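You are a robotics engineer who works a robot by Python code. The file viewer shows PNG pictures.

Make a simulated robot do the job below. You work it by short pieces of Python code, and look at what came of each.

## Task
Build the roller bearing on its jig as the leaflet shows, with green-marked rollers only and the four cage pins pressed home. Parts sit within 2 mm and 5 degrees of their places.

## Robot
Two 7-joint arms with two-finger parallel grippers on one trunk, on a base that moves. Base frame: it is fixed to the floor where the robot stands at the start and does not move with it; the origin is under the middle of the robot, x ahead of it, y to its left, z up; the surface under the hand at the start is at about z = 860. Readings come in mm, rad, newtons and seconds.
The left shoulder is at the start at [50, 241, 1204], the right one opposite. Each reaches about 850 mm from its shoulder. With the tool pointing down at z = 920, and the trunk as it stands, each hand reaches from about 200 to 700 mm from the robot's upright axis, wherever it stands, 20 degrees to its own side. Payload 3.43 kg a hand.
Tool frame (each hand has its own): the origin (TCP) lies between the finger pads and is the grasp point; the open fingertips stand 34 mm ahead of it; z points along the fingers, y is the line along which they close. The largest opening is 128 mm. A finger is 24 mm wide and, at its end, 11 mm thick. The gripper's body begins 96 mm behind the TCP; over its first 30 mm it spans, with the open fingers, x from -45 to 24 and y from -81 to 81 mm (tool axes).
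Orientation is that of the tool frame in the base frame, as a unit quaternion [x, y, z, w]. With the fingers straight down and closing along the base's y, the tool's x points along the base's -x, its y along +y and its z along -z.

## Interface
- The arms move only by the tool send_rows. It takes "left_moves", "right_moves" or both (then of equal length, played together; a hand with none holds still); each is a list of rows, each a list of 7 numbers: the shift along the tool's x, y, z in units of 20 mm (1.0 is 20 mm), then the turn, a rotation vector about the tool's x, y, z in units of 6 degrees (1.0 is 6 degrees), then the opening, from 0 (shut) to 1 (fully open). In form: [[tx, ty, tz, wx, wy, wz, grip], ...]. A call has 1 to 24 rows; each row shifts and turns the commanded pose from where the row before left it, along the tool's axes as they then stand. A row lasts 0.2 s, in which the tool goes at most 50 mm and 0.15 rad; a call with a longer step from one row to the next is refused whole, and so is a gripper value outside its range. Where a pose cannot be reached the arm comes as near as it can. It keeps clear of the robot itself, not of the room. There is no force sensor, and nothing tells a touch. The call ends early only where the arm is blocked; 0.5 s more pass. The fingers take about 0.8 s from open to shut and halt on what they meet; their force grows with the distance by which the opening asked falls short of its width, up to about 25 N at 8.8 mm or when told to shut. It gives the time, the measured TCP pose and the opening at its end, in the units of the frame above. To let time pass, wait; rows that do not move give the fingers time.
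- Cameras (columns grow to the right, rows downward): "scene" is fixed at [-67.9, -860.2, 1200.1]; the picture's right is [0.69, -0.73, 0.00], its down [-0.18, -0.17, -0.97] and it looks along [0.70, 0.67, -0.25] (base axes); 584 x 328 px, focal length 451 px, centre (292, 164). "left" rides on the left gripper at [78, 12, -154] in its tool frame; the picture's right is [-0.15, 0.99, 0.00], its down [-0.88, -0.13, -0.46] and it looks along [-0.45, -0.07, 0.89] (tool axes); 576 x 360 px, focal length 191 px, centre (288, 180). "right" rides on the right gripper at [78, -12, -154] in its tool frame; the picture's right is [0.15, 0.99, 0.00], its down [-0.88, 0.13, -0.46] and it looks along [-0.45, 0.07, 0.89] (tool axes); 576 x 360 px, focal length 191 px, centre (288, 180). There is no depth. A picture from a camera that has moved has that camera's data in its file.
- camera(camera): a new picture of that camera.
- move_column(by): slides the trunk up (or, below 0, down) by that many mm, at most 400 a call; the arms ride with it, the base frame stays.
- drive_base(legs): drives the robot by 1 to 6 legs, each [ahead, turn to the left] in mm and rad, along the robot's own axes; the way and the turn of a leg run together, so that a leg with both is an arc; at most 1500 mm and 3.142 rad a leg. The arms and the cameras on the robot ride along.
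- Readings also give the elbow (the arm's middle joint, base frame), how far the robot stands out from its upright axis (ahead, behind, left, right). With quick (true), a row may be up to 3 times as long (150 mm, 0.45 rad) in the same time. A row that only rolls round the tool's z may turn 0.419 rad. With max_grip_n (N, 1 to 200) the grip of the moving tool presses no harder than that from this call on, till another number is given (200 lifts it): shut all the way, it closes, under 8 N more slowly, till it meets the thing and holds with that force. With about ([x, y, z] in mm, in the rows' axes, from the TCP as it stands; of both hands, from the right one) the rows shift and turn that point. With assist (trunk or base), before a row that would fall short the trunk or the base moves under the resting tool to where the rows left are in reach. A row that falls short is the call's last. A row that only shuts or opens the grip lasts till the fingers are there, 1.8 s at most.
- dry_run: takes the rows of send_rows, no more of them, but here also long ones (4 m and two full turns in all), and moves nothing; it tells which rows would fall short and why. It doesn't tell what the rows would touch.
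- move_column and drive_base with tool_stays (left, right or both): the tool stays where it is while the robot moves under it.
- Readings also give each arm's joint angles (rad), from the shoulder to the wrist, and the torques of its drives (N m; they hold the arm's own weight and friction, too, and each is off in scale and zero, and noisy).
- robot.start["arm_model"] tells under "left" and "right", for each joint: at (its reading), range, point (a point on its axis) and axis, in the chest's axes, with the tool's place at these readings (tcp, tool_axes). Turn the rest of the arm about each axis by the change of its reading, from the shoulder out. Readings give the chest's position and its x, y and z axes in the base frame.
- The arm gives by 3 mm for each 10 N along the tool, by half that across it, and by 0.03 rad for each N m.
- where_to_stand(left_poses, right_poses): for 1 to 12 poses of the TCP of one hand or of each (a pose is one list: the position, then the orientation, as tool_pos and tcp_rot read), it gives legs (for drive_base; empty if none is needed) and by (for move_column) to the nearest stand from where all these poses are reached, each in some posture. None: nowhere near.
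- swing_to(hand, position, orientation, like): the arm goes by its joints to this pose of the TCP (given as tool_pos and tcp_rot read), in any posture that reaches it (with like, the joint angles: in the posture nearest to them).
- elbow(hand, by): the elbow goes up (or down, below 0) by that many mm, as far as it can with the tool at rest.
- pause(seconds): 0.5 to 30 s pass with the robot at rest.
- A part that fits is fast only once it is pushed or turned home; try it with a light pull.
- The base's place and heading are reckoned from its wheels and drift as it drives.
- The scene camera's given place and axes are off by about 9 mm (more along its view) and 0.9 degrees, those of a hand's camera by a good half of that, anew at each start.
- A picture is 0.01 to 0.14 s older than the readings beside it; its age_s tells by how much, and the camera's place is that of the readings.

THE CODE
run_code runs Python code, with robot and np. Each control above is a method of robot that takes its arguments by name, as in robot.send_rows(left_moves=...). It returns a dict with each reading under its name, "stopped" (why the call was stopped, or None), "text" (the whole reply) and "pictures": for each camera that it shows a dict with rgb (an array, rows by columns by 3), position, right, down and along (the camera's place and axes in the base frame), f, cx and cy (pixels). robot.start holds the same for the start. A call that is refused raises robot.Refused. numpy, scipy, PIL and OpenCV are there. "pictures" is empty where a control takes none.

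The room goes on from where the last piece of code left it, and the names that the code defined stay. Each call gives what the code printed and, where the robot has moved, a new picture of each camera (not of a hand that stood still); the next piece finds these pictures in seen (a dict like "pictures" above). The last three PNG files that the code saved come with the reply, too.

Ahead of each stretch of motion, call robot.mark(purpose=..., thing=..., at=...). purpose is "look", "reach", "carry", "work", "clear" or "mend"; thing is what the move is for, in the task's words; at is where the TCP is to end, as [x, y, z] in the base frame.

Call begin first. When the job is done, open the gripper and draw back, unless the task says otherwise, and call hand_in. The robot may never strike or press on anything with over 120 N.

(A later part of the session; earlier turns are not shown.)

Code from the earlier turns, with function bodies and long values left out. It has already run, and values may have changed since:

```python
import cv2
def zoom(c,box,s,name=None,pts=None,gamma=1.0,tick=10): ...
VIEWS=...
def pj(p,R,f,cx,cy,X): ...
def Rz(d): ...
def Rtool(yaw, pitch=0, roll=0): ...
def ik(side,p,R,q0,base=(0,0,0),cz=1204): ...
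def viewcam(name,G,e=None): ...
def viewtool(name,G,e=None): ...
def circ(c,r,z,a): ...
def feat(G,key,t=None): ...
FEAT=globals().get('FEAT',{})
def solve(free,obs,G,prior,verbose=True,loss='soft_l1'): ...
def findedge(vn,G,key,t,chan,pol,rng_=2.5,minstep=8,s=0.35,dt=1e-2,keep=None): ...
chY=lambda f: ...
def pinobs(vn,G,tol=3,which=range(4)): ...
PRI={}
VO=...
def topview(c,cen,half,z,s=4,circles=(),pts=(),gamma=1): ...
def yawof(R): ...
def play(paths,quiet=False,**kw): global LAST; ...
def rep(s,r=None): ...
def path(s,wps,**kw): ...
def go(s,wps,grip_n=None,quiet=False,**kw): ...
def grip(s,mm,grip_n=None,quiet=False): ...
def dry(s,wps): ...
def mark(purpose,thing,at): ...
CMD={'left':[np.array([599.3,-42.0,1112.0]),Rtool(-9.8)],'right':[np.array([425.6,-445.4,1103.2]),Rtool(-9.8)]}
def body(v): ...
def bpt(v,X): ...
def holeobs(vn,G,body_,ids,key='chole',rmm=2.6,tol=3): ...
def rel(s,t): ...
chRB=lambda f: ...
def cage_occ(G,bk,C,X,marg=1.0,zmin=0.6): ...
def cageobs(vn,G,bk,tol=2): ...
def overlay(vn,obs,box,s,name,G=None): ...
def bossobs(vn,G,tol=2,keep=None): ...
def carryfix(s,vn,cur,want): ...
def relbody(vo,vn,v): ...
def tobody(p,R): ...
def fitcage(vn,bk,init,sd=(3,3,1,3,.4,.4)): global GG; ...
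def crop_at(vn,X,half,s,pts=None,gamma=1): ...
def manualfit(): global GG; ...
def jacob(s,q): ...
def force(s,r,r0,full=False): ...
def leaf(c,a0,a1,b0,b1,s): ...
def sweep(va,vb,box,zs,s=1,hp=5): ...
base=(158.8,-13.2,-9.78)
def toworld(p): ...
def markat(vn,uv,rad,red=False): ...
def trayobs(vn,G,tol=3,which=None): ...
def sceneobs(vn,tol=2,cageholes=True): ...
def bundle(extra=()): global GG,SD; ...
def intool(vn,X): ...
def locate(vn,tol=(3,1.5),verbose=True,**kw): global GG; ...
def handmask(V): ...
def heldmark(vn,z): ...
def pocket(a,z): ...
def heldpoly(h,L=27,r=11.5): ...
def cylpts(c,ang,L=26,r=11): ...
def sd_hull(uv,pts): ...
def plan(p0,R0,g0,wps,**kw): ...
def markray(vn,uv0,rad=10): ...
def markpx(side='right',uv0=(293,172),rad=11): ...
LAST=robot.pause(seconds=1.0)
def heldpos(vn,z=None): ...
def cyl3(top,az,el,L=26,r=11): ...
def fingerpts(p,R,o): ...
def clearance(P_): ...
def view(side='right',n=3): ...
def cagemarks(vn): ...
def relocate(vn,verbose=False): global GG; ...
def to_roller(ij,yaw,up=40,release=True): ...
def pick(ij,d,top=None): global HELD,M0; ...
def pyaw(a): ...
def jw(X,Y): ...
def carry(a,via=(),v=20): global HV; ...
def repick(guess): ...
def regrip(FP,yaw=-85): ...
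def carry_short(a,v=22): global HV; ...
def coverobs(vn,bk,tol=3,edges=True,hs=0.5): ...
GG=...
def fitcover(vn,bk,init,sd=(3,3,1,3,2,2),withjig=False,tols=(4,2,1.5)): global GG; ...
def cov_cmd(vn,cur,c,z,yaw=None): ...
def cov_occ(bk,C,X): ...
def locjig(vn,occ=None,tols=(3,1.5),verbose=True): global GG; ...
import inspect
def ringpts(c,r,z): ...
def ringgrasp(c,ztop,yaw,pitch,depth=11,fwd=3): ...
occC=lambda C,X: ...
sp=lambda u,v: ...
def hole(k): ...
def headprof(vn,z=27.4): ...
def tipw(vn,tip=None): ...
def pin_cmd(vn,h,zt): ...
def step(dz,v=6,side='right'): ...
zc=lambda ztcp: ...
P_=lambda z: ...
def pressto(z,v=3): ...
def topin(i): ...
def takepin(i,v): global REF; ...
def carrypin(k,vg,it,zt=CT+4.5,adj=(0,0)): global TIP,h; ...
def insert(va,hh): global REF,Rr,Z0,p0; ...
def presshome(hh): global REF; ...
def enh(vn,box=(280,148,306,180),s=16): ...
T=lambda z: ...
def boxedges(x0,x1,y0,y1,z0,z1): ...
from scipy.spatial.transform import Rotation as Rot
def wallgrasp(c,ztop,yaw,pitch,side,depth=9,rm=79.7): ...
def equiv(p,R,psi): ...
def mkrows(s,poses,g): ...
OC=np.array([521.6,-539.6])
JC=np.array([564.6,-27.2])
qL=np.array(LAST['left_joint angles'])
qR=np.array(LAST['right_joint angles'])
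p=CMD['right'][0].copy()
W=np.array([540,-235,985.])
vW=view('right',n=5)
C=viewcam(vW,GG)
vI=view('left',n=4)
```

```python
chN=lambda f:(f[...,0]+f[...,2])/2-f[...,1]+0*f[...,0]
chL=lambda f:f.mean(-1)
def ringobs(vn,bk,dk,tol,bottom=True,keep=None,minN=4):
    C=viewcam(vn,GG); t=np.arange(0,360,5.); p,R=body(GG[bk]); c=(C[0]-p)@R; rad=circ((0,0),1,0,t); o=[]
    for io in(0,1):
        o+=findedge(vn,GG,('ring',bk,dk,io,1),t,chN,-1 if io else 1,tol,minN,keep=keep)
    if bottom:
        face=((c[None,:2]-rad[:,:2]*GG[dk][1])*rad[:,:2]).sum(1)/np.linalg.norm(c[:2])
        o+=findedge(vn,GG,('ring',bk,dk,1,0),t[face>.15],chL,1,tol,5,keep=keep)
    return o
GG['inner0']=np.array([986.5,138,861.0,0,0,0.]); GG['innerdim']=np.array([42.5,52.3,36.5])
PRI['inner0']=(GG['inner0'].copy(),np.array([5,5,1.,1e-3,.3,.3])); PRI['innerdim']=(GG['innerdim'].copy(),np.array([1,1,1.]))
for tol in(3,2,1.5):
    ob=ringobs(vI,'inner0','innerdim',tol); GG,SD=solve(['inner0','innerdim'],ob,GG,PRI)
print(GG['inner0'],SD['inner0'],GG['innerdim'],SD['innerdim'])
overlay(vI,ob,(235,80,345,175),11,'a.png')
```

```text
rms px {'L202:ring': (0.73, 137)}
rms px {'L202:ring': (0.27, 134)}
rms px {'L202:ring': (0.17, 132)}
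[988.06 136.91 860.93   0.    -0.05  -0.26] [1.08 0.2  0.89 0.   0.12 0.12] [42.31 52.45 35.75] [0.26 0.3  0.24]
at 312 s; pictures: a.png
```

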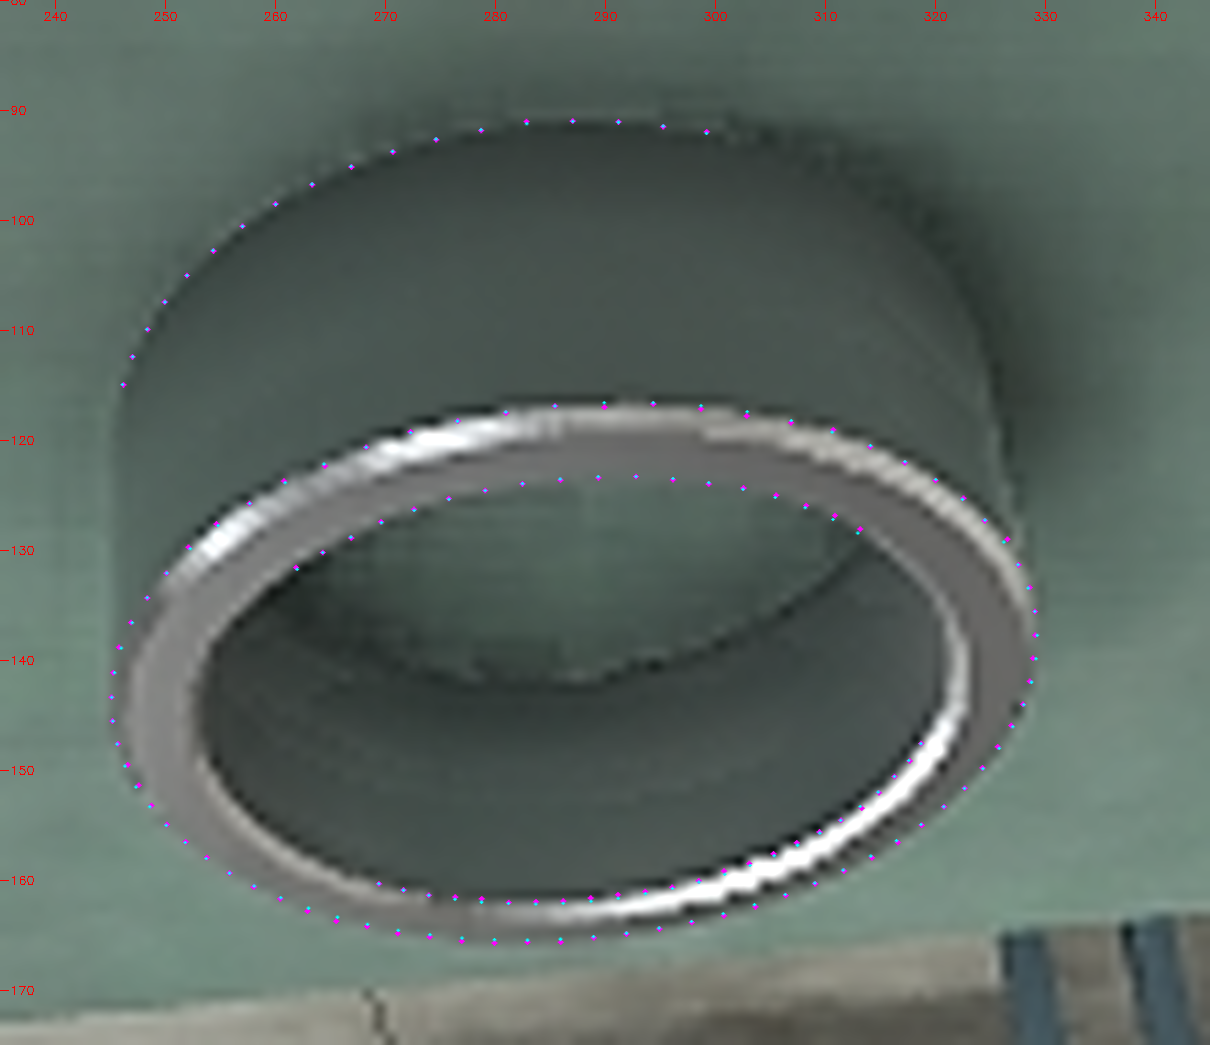

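```python
IC=np.array([987.4,136.95])
pg,Rg=ringgrasp(IC,898.2,-6,40,depth=9.5,fwd=-0.5)
pt,Rt=viewtool(vI,GG); print(pg,pt, np.degrees(Rot.from_matrix(Rg@Rt.T).as_rotvec()))
mark('reach','inner ring',list(pg))
tgt=CMD['left'][0]+pg-pt+np.array([0,0,0.5])
go('left',[(tgt,Rg,None)],v=14)
vI2=view('left',n=4)
GG['inner1']=GG['inner0'].copy(); PRI['inner1']=(GG['inner0'].copy(),np.array([4,4,3.,1e-3,.5,.5]))
def keepfing(vn,marg=3):
    p,R=viewtool(vn,GG); o=VIEWS[vn]['read'][VIEWS[vn]['cam']+'_opening'] if VIEWS[vn]['cam']+'_opening' in VIEWS[vn]['read'] else LAST[VIEWS[vn]['cam']+'_opening']
    F=fingerpts(p,R,o); n=len(F)//2; m=np.zeros((360,576),np.uint8)
    for part in(F[:n],F[n:]):
        cv2.fillConvexPoly(m,cv2.convexHull(np.round(pj(*viewcam(vn,GG),part)).astype(np.int32)),1)
    m=cv2.dilate(m,np.ones((2*marg+1,)*2,np.uint8))
    return lambda X,uv:m[np.clip(uv[:,1].astype(int),0,359),np.clip(uv[:,0].astype(int),0,575)]==0
for tol in(4,2,1.5):
    ob=ringobs(vI2,'inner1','innerdim',tol,keep=keepfing(vI2)); GG,SD=solve(['inner1'],ob,GG,PRI)
print(GG['inner1'],SD['inner1'])
p,R=viewtool(vI2,GG); cn=p+R@np.array([12,0,34.]); print('corner',cn,'vs ring top',GG['inner1'][2]-0.75+38,'corner-centre in hand frame',(cn-GG['inner1'][:3])@Rz(-6))
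overlay(vI2,ob,(200,80,400,220),6,'a.png')
```

```text
[974.31 138.33 922.46] [933.74 143.93 970.37] [ 0.17 -0.18  0.04]
left t 313.5 pos [975.4 137.9 922. ] off [-1.93  1.32  0.96] rot off [ 0.12 -0.07  0.31] open 128.3 q [ 1.46  0.39 -1.76  0.69  1.33 -0.71  0.56] chest z 1206.0
rms px {'L203:ring': (1.18, 117)}
rms px {'L203:ring': (0.41, 107)}
rms px {'L203:ring': (0.25, 103)}
[989.07 137.08 861.8    0.    -0.03  -0.07] [0.19 0.09 0.11 0.   0.1  0.08]
corner [988.73 135.9  888.11] vs ring top 899.0533585421858 corner-centre in hand frame [-0.21 -1.21 26.31]
at 313 s; pictures: scene, left, a.png
```

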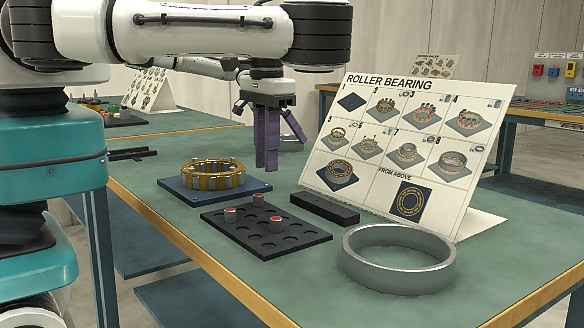

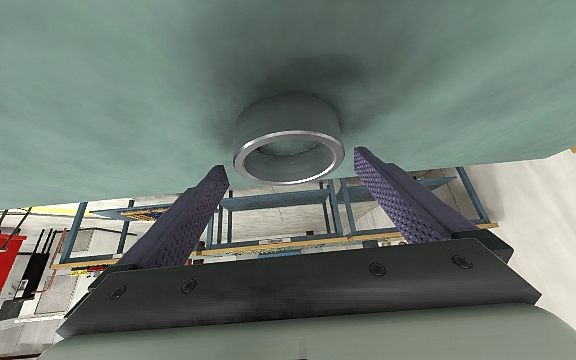

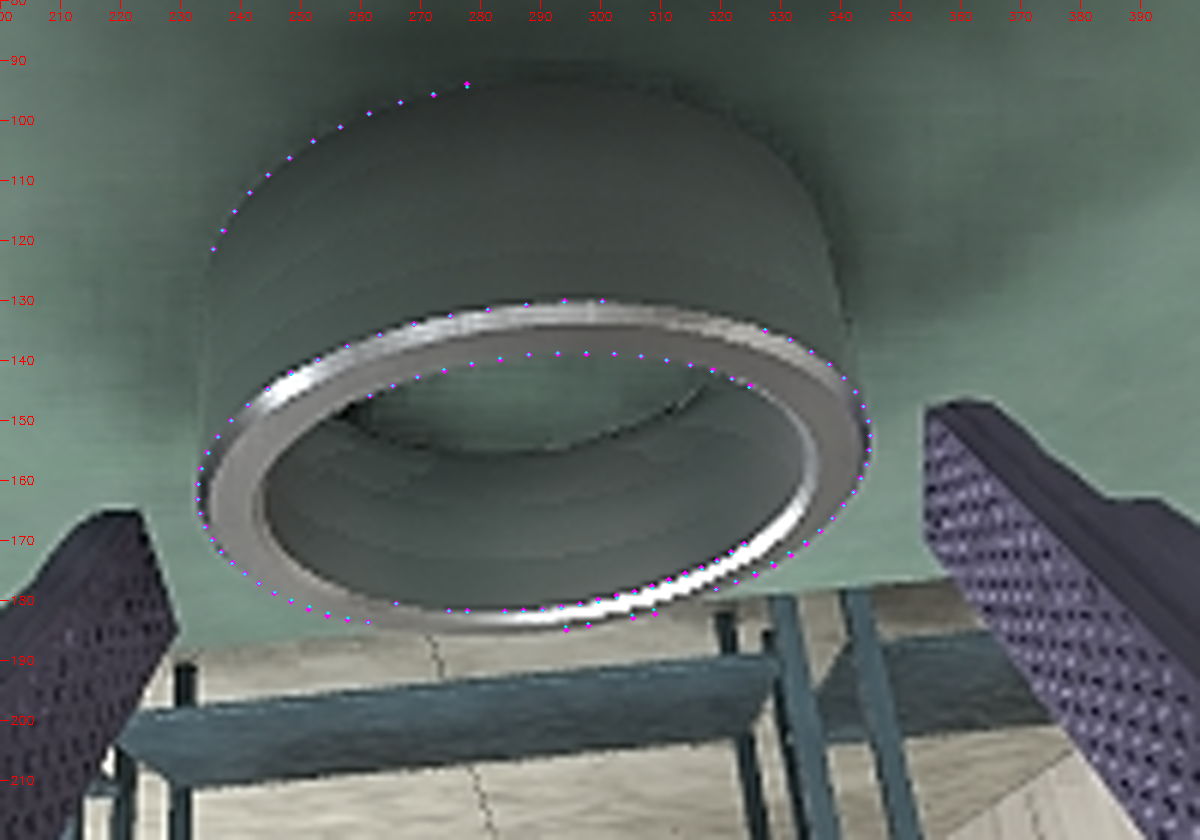

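```python
p=CMD['left'][0]+Rz(-6)@np.array([0,0.9,0]); RL=CMD['left'][1]
play({'left':[(p,RL,112/128)]},quiet=True)
grip('left',90)
REF=LAST
mark('carry','inner ring',list(ringgrasp(JC,923,-40,40,9.5,-.5)[0]))
go('left',[(p+[-5,-2,16],None,None)],v=6)
print('F',np.round(force('left',LAST,REF),2))
vI3=view('left',n=4)
init=relbody(vI2,vI3,GG['inner1']); GG['inner2']=init.copy(); PRI['inner2']=(init.copy(),np.array([3,3,3.,1e-3,3,3]))
for tol in(3,2,1.5):
    ob=ringobs(vI3,'inner2','innerdim',tol,keep=keepfing(vI3)); GG,SD=solve(['inner2'],ob,GG,PRI)
print(init,GG['inner2'],SD['inner2'])
print('in tool',intool(vI2,GG['inner1'][:3]),intool(vI3,GG['inner2'][:3]))
overlay(vI3,ob,(200,80,400,220),6,'a.png')
```

```text
left t 315.0 pos [977.  137.7 922.3] off [-0.42  0.23  1.26] rot off [ 0.05 -0.07  0.16] open 104.9 q [ 1.46  0.39 -1.76  0.68  1.33 -0.71  0.55] chest z 1206.0
left t 316.7 pos [971.8 135.  937. ] off [-0.62 -0.47 -0.04] rot off [0.13 0.29 0.31] open 104.9 q [ 1.49  0.43 -1.76  0.76  1.3  -0.75  0.6 ] chest z 1205.4
F [ 0.01  1.12 -9.64 -0.33 -0.12 -0.26]
rms px {'L204:ring': (0.24, 72)}
rms px {'L204:ring': (0.29, 72)}
rms px {'L204:ring': (0.22, 71)}
[984.23 135.21 877.46   0.03   0.02   0.23] [983.49 134.04 877.39   0.03  -0.    -0.13] [0.22 0.13 0.19 0.   0.15 0.11]
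in tool [28.76  1.15 54.29] [29.28 -0.07 53.94]
at 317 s; pictures: scene, left, a.png
```

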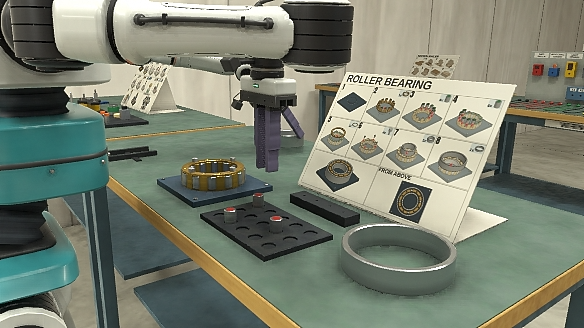

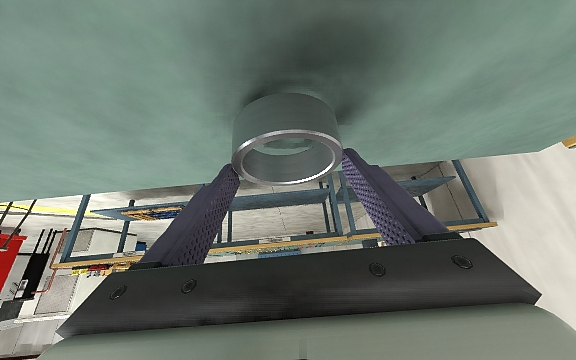

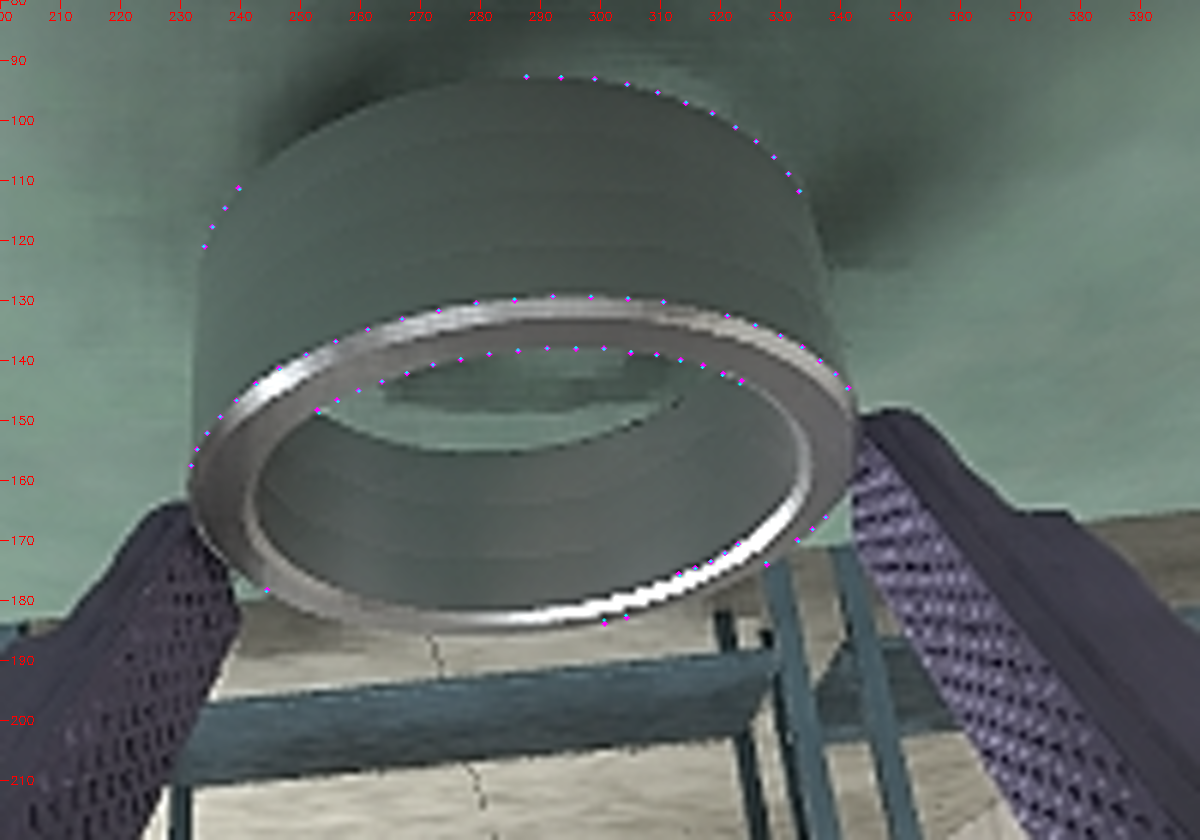

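```python
pt,Rt=viewtool(vI3,GG); offL=CMD['left'][0]-pt
inT=intool(vI3,GG['inner2'][:3]); ZB=1.2     # fitted 'bottom' lies about 1.2 above the true underside
def ringpose(c,zb,yaw):
    R=Rz(yaw+6)@CMD_R0; return np.r_[c[0],c[1],zb+ZB]-R@inT+offL,R
CMD_R0=CMD['left'][1].copy()
u=(IC-JC)/np.linalg.norm(IC-JC)
wps=[ringpose(JC+u*290,877,-20)+(None,),ringpose(JC+u*225,890,-27)+(None,),ringpose(JC+u*155,929,-35)+(None,),ringpose(JC+u*12,931,-55)+(None,),ringpose(JC,925,-55)+(None,)]
print(dry('left',wps))
print(ik('left',*ringpose(JC,931,-55),qL,base),ik('left',*ringpose(JC,884,-55),qL,base))
```

```text
every row is in reach
(array([ 1.65,  0.88, -1.79,  2.43,  0.91, -0.97,  0.98]), np.float64(0.000997992811705009)) (array([ 1.5 ,  0.87, -1.83,  2.4 ,  0.72, -0.94,  1.01]), np.float64(0.0011718134764151953))
at 317 s; pictures: scene
```

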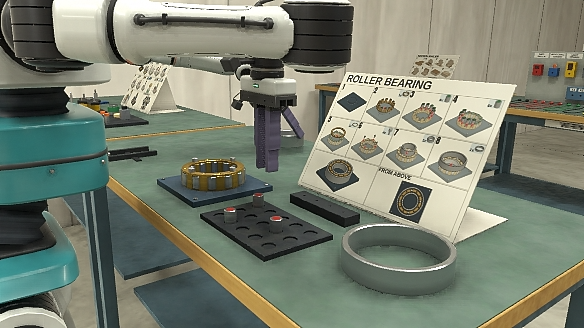

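```python
wps=[ringpose(JC+u*290,877,-22)+(None,),ringpose(JC+u*225,890,-30)+(None,),ringpose(JC+u*155,929,-40)+(None,),ringpose(JC+u*12,931,-60)+(None,),ringpose(JC,925,-60)+(None,)]
go('left',wps,v=22)
vI4=view('left',n=4); vR4=view('right',n=4)
init=relbody(vI3,vI4,GG['inner2']); GG['inner3']=init.copy()
def ring_occ(bk,dk,C,X,m=2):
    p,R=body(GG[bk]); x=(X-p)@R; c=(C[0]-p)@R; out=np.zeros(len(x),bool)
    for z in np.linspace(-2,GG[dk][2]+2,14):
        k=(z-x[:,2])/(c[2]-x[:,2]); q=x+(c-x)*k[:,None]; r=np.hypot(q[:,0],q[:,1]); out|=(k>0)&(r>GG[dk][0]-m)&(r<GG[dk][1]+m)
    return out
occI=lambda bk:(lambda C,X:cov_occ('coverJ',C,X)|ring_occ(bk,'innerdim',C,X))
locjig(vI4,occI('inner3')); locjig(vR4,occI('inner3'))
print(relbody(vI3,vI4,GG['inner2']))
overlay(vI4,VO[vI4],(120,10,460,240),4,'a.png')
overlay(vR4,VO[vR4],(340,40,576,260),5,'b.png')
```

```text
left t 322.1 pos [558.1 -16.1 986.4] off [-1.28  0.16  0.61] rot off [-0.25 -0.07  0.18] open 104.9 q [ 1.66  0.91 -1.86  2.41  0.92 -0.86  0.87] chest z 1211.4
rms px {'L205:jedge': (0.17, 25), 'L205:bolt': (0.15, 4), 'L205:rol': (0.16, 2)}
e [ 0.02 -0.11 -0.52] [-0.02  0.03 -0.03] [0.14 0.27 0.17]
rms px {'R206:jedge': (0.2, 54), 'R206:bolt': (0.34, 6), 'R206:rol': (0.08, 6)}
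e [0.19 0.58 0.38] [0.02 0.01 0.  ] [0.14 0.13 0.21]
[564.03 -27.06 926.34 -54.07  -0.69  -0.06]
at 322 s; pictures: scene, left, a.png, b.png
```

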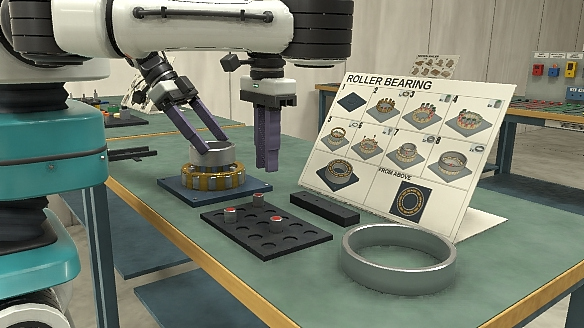

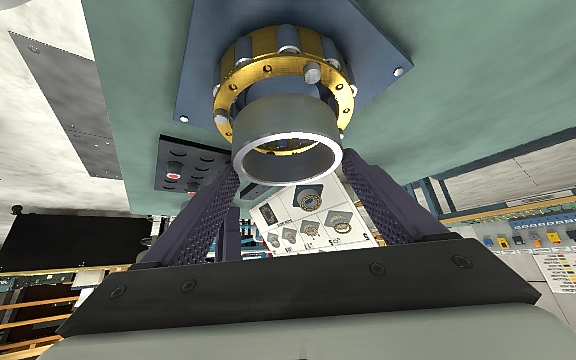

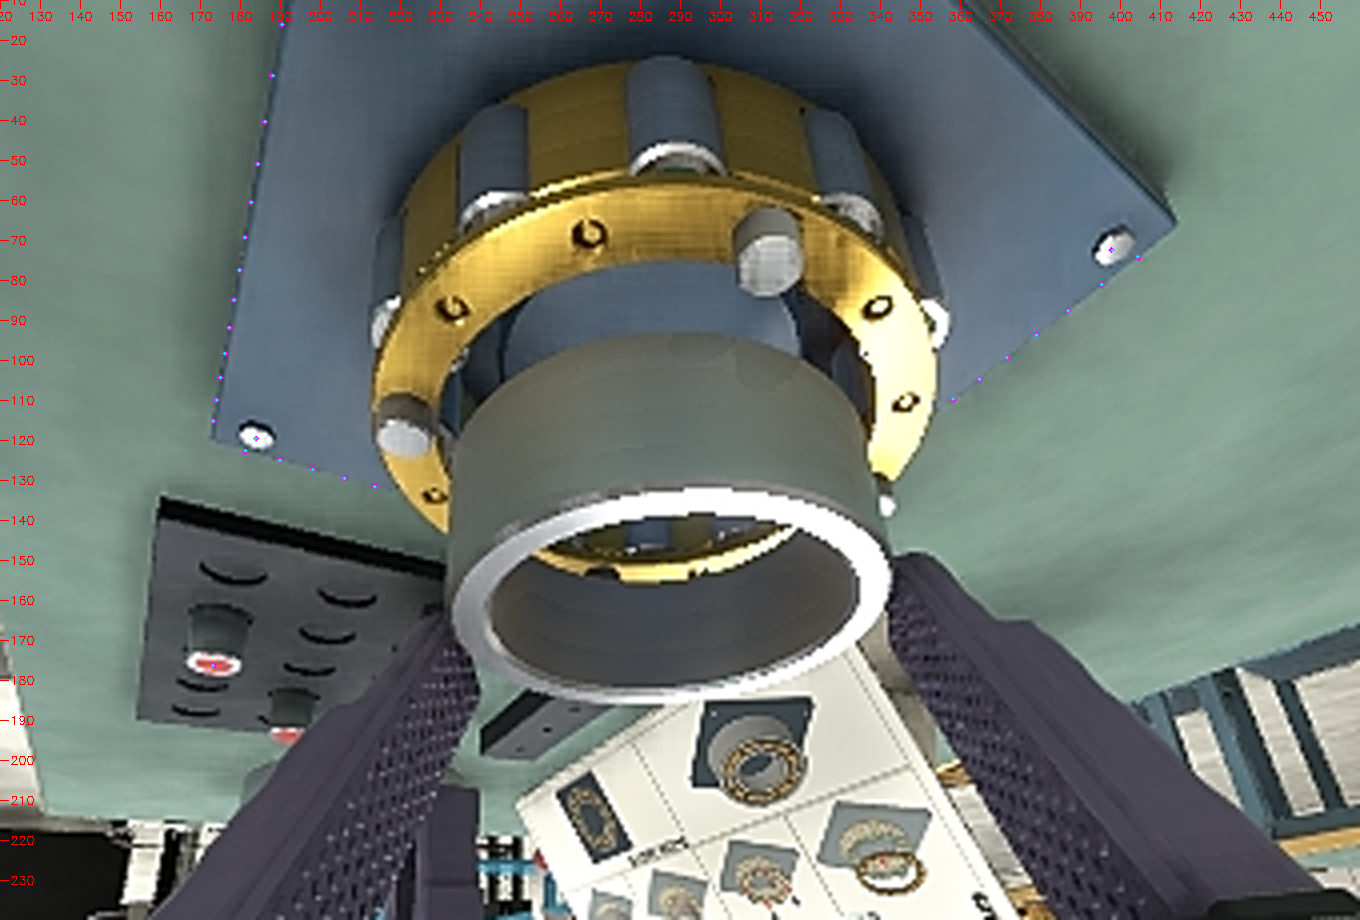

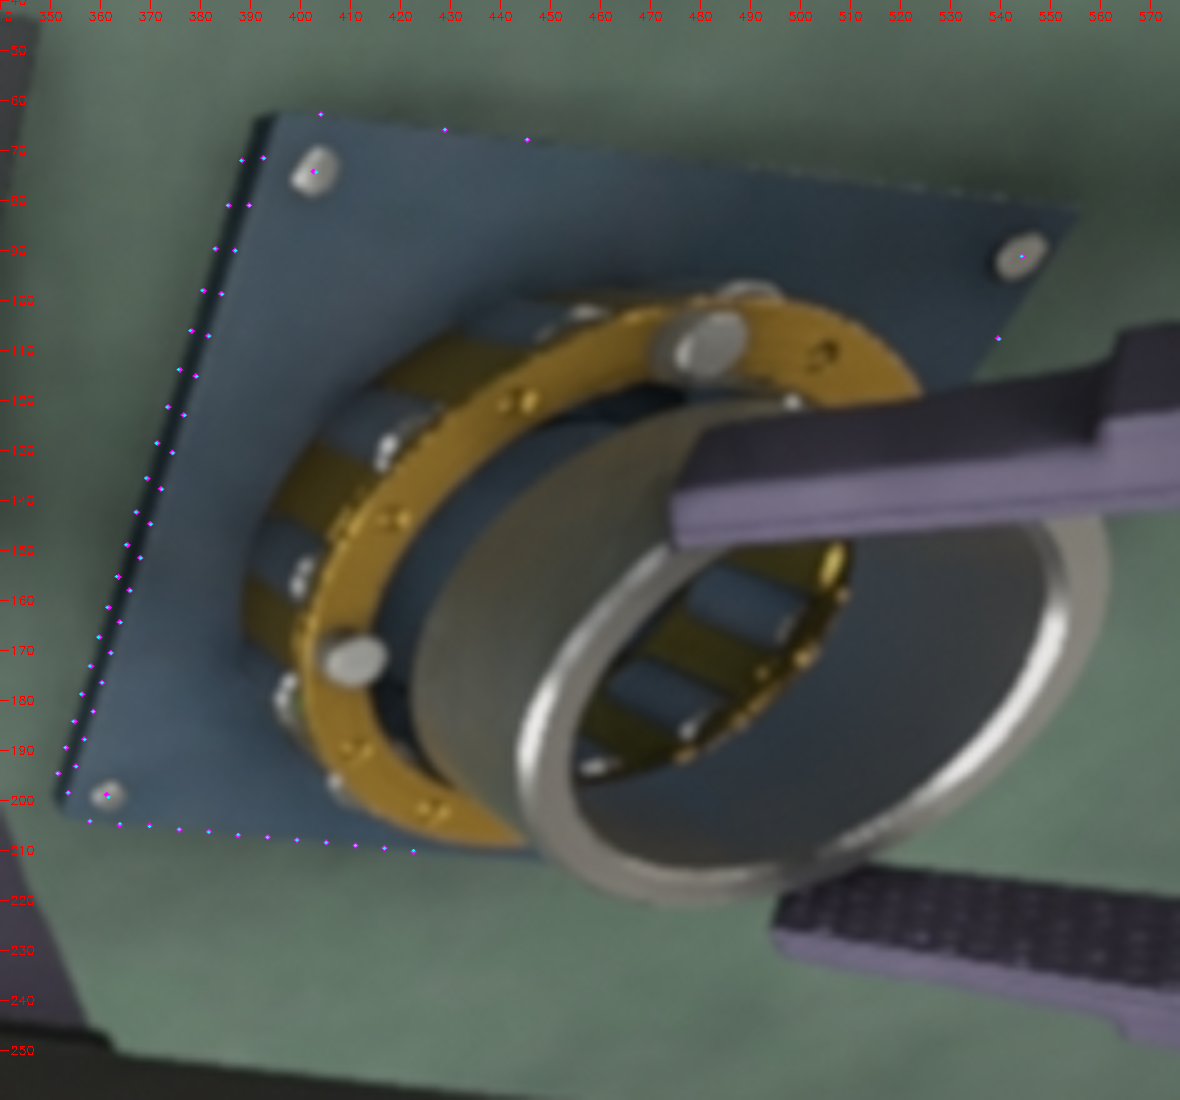

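```python
def ringtop(vn,bk,dk,tol,keep=None,ms=12):
    t=np.arange(0,360,5.); o=[]
    for io in(0,1): o+=findedge(vn,GG,('ring',bk,dk,io,1),t,chL,-1 if io else 1,tol,ms,keep=keep)
    return o
def otherfing(vn,vother,marg=3):
    p,R=viewtool(vother,GG); s=VIEWS[vother]['cam']; o=LAST[s+'_opening']
    F=fingerpts(p,R,o); n=len(F)//2; m=np.zeros((360,576),np.uint8); C=viewcam(vn,GG)
    for part in(F[:n],F[n:]):
        part=part[((part-C[0])@C[1][:,2])>30]
        if len(part)>3: cv2.fillConvexPoly(m,cv2.convexHull(np.clip(np.round(pj(*C,part)),-3000,3000).astype(np.int32)),1)
    m=cv2.dilate(m,np.ones((2*marg+1,)*2,np.uint8))
    return lambda X,uv:m[np.clip(uv[:,1].astype(int),0,359),np.clip(uv[:,0].astype(int),0,575)]==0
def fitinner(bk,init,vl,vr,sd=(1,1,1,1e-3,1,1)):
    global GG
    init=init.copy(); init[3]=0; GG[bk]=init.copy(); PRI[bk]=(init.copy(),np.array(sd))
    for tol in(2.5,1.5):
        ob=ringtop(vl,bk,'innerdim',tol,keepfing(vl))+ringtop(vr,bk,'innerdim',tol,otherfing(vr,vl)); GG,SD=solve([bk],ob,GG,PRI,verbose=tol==1.5)
    print('init',init,'fit',GG[bk],SD[bk]); return ob
ob=fitinner('inner3',relbody(vI3,vI4,GG['inner2']),vI4,vR4)
print('in tool',inT,intool(vI4,GG['inner3'][:3]))
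def fitcov2(vs,occ):
    global GG
    GG['coverR']=GG['coverJ'].copy(); PRI['coverR']=(GG['coverJ'].copy(),np.array([1,1,.2,1,.1,.1])); t=np.arange(0,360,4.)
    for tol in(2,1.2):
        o=[]
        for vn in vs:
            C=viewcam(vn,GG); c=C[0]-GG['coverR'][:3]; rad=circ((0,0),1,0,t+GG['coverR'][3]); kk=lambda X,uv:~occ(C,X)
            ids=[i for i in range(12) if i%3 and not occ(C,feat(GG,('vhole','coverR',i))).any()]
            o+=holeobs(vn,GG,'coverR',ids,'vhole',3.2,tol)
            for io in(0,1):
                face=((c[None,:2]-rad[:,:2]*GG['covring'][io])*rad[:,:2]).sum(1)*(1 if io else -1)/c[2]
                o+=findedge(vn,GG,('ring','coverR','covring',io,0),t[(face<0.02)&(np.abs((t+45)%90-45)>12)],chY,-1 if io else 1,tol*.7,25,keep=kk)
        GG,SD=solve(['coverR'],o,GG,PRI,verbose=tol==1.2)
    print('cover',GG['coverR'],SD['coverR']); return o
oc=fitcov2([vI4,vR4],lambda C,X:ring_occ('inner3','innerdim',C,X))
overlay(vI4,ob+oc,(200,20,380,200),6,'a.png')
```

```text
rms px {'L205:ring': (0.56, 87), 'R206:ring': (0.48, 83)}
init [564.03 -27.06 926.34   0.    -0.69  -0.06] fit [563.94 -28.3  926.32   0.    -0.38  -0.83] [0.08 0.06 0.04 0.   0.05 0.08]
in tool [29.28 -0.07 53.94] [28.51 -0.77 54.62]
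rms px {'L205:vhole': (0.36, 8), 'L205:ring': (0.23, 34), 'R206:vhole': (0.41, 2), 'R206:ring': (0.28, 32)}
cover [564.42 -26.47 912.1    5.15   0.1   -0.03] [0.06 0.06 0.08 0.13 0.08 0.08]
at 322 s; pictures: a.png
```

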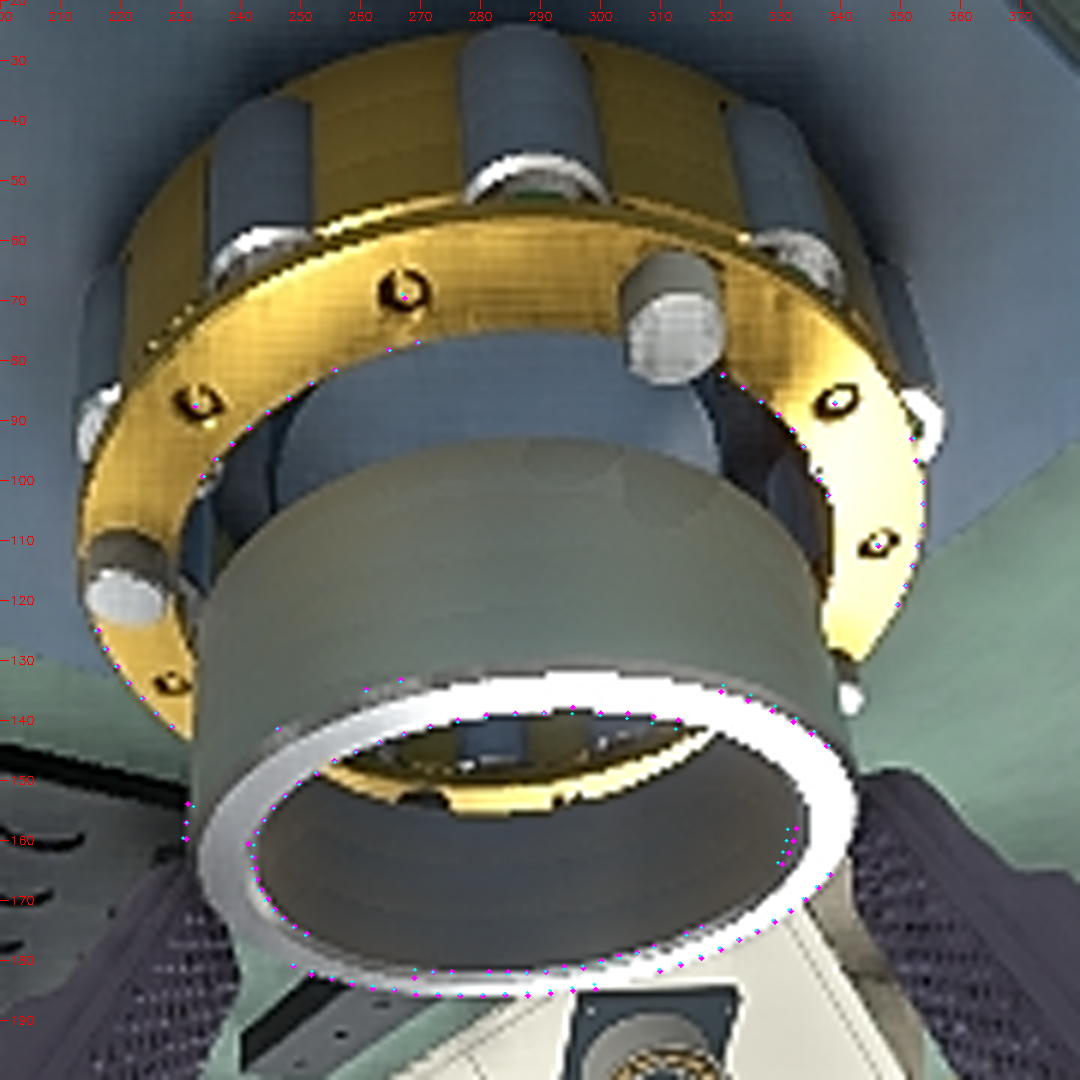

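```python
cur=relbody(vI3,vI4,GG['inner2'])
cc=np.array([564.5,-26.8])
p1,R1=carryfix('left',vI4,cur,np.r_[cc,922,cur[3],0,0]); p2,R2=carryfix('left',vI4,cur,np.r_[cc,909.5+ZB,cur[3],0,0])
go('left',[(p1,R1,None),(p2,R2,None)],v=6)
def innernow():
    vl=view('left',n=3); GG['innerN']=relbody(vI3,vl,GG['inner2']); locjig(vl,occI('innerN'),verbose=False)
    cur=relbody(vI3,vl,GG['inner2']); GG['innerN']=cur; print('ring',cur,'true bottom',round(cur[2]-ZB,2),'F',np.round(force('left',LAST,REF),1))
    t=np.arange(0,360,10.)
    zoom(VIEWS[vl]['pic'],(200,20,380,200),6,'a.png',pts=pj(*viewcam(vl,GG),np.vstack([feat(GG,('ring','innerN','innerdim',1,1),t),feat(GG,('ring','innerN','innerdim',1,0),np.arange(130,250,10.))])))
    return vl,cur
REF=LAST
vl,cur=innernow()
```

```text
left t 323.2 pos [560.5 -16.7 971.4] off [0.58 0.02 1.12] rot off [-0.    0.04  0.21] open 104.9 q [ 1.63  0.89 -1.88  2.39  0.89 -0.85  0.87] chest z 1211.4
ring [566.01 -26.24 911.11 -54.02   0.25   0.07] true bottom 909.91 F [0. 0. 0. 0. 0. 0.]
at 323 s; pictures: scene, left, a.png
```

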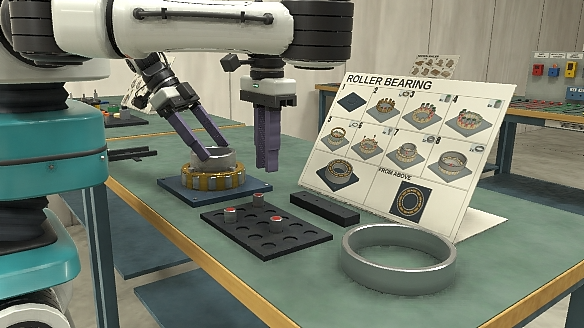

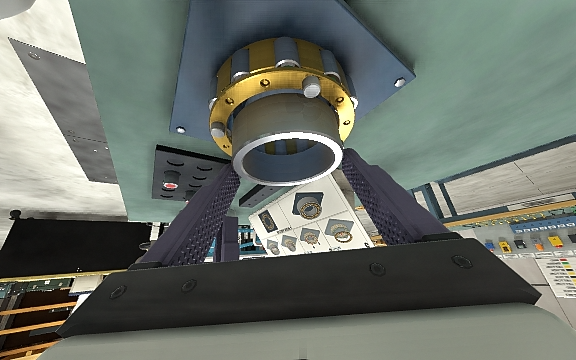

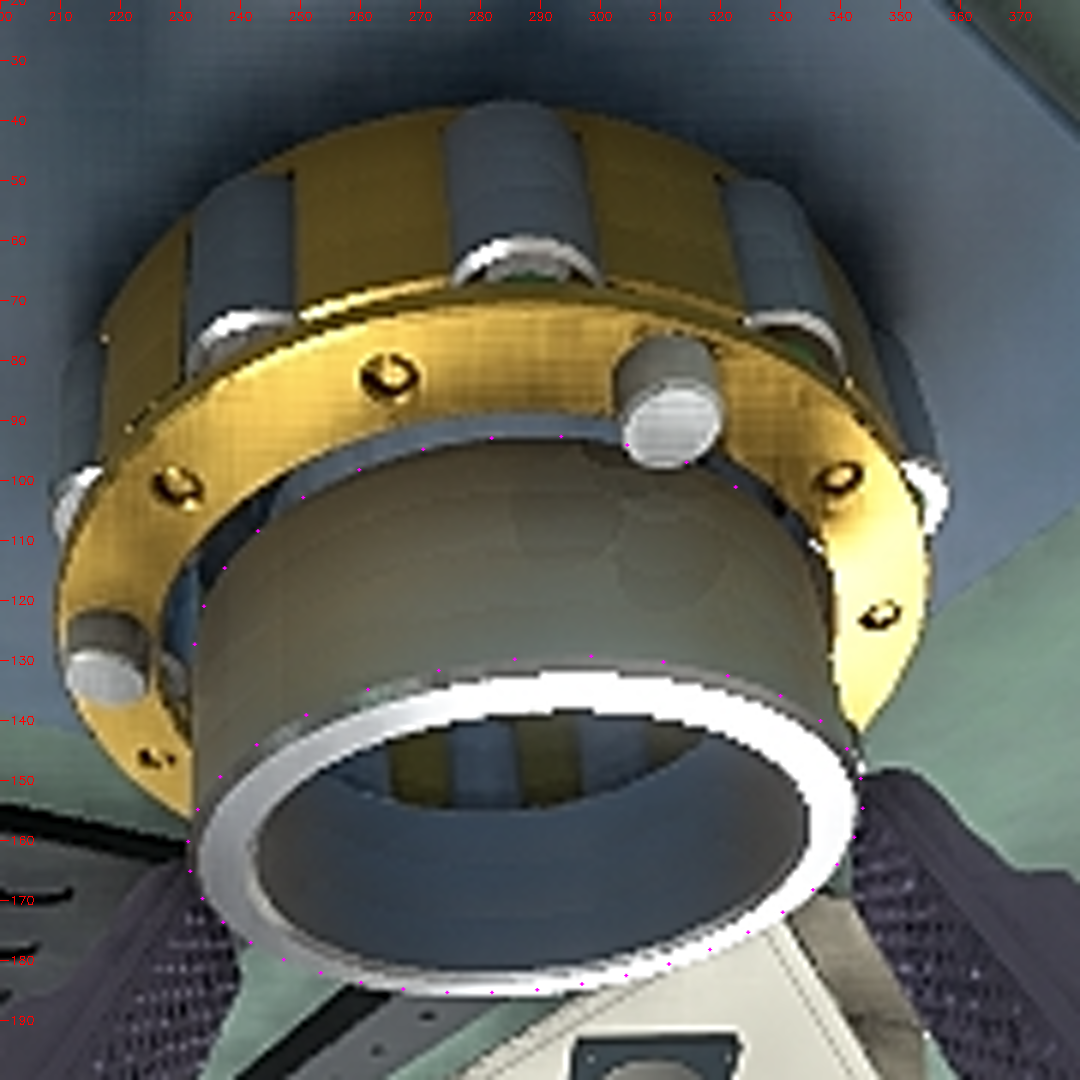

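```python
pL=CMD['left'][0]+[-1.2,-0.45,0]; RL=CMD['left'][1]; ZL=cur[2]-ZB
TL=lambda z:pL+[0,0,z-ZL]
g=90/128
play({'left':[(TL(z),RL,g) for z in(909.2,907.5,905.5,903.2,901)]})
vl,cur=innernow()
```

```text
left t 324.5 pos [557.8 -15.6 961.3] off [-0.92  1.57 -0.07] rot off [0.05 0.13 0.19] open 104.9 q [ 1.6   0.89 -1.88  2.38  0.84 -0.85  0.89] chest z 1211.4
ring [564.55 -25.74 901.86 -54.03   0.26   0.11] true bottom 900.66 F [-0.5  0.3 -0.2 -0.1 -0.2  0. ]
at 325 s; pictures: scene, left, a.png
```

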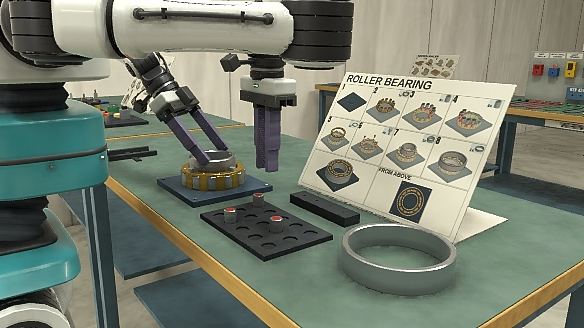

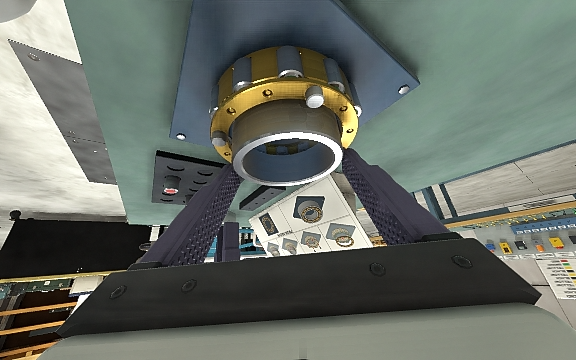

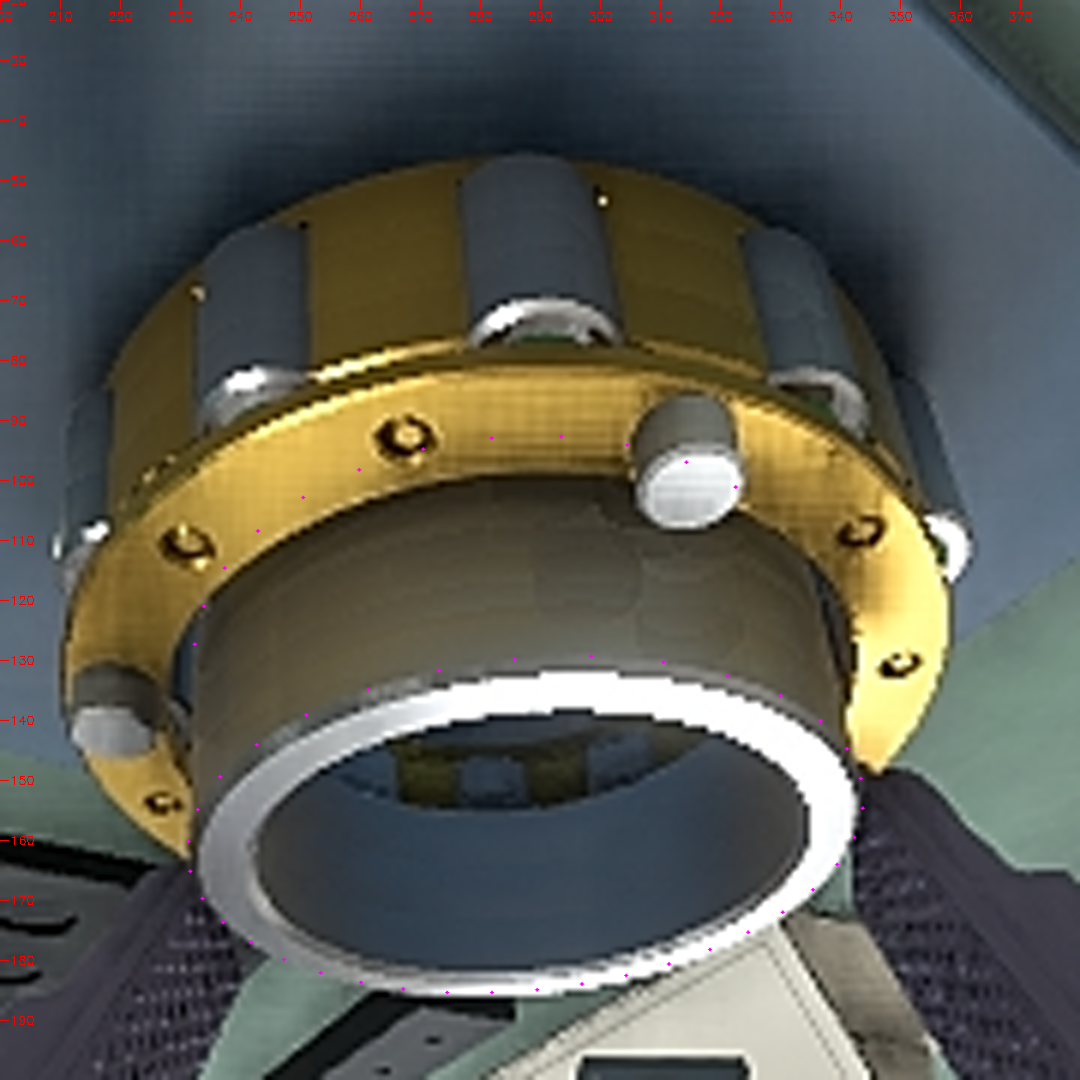

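```python
pL=pL+[0.2,-1.2,0]
play({'left':[(TL(z),RL,g) for z in(898.5,895,891.5,888.5,886.3,885.0)]})
vl,cur=innernow()
p,R=viewtool(vl,GG); print('finger corner z',(p+R@np.array([12,0,34.]))[2])
```

```text
left t 326.0 pos [558.5 -18.6 945.6] off [-0.42 -0.23  0.23] rot off [-0.13  0.11  0.27] open 104.9 q [ 1.55  0.88 -1.89  2.36  0.78 -0.84  0.9 ] chest z 1211.4
ring [564.36 -28.56 885.57 -54.1    0.2    0.11] true bottom 884.37 F [ 1.1  0.8  1.  -0.2  0.  -0.1]
finger corner z 911.945011323774
at 326 s; pictures: scene, left, a.png
```

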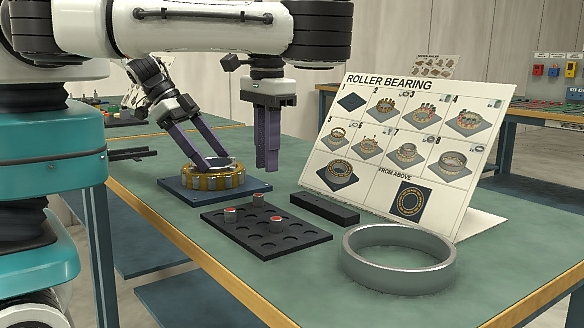

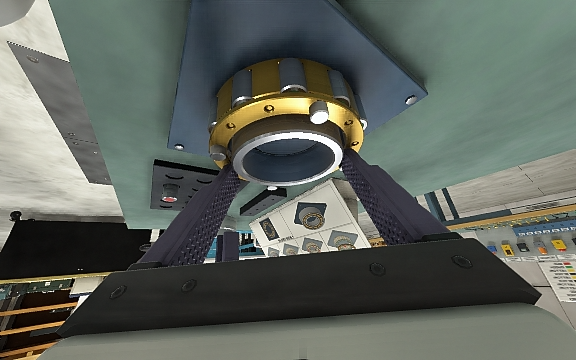

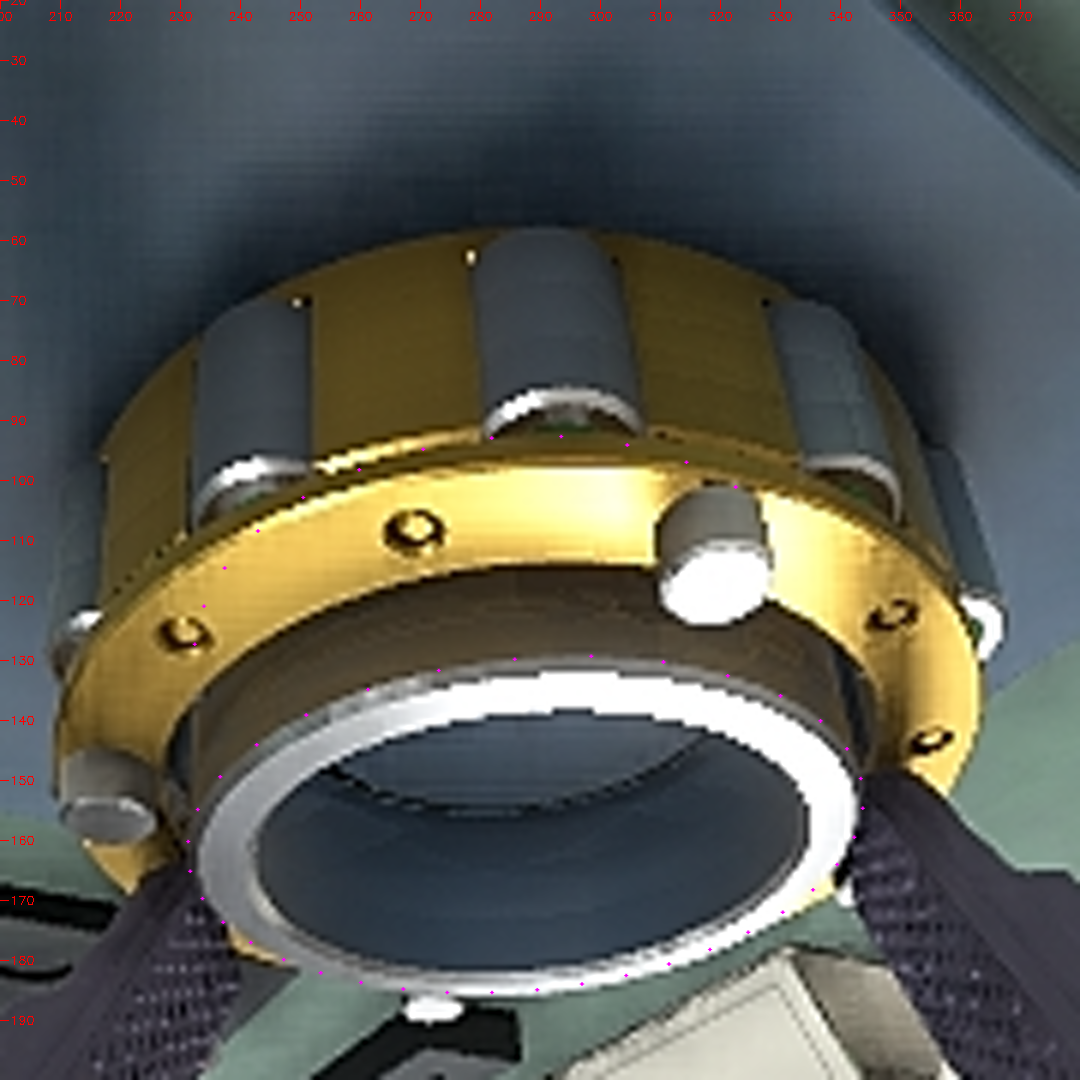

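```python
mark('clear','inner ring',list(CMD['left'][0]+[-20,35,50]))
pp=TL(885.3)+[0.1,0.5,0]
play({'left':[(pp,RL,104/128)]})
grip('left',114)
vl=view('left',n=4); vr=view('right',n=4)
GG['innerN']=np.array([564.8,-27.2,874.5+ZB,0,0,0.])
locjig(vl,occI('innerN'),verbose=False); locjig(vr,occI('innerN'),verbose=False)
t=np.arange(0,360,10.)
P_r=np.vstack([feat(GG,('ring','innerN','innerdim',1,1),t),feat(GG,('ring','innerN','innerdim',0,1),t)])
zoom(VIEWS[vl]['pic'],(200,50,380,200),6,'a.png',pts=pj(*viewcam(vl,GG),P_r))
zoom(VIEWS[vr]['pic'],(370,80,560,230),6,'b.png',pts=pj(*viewcam(vr,GG),P_r))
```

```text
left t 327.0 pos [557.5 -17.2 945.9] off [-1.52  0.67  0.23] rot off [-0.07 -0.38  0.1 ] open 103.8 q [ 1.55  0.88 -1.89  2.37  0.77 -0.84  0.9 ] chest z 1211.5
left t 327.8 pos [557.3 -17.  946.1] off [-1.72  0.87  0.43] rot off [-0.13  0.24  0.13] open 113.5 q [ 1.55  0.89 -1.89  2.36  0.78 -0.84  0.9 ] chest z 1211.4
at 328 s; pictures: scene, left, a.png, b.png
```

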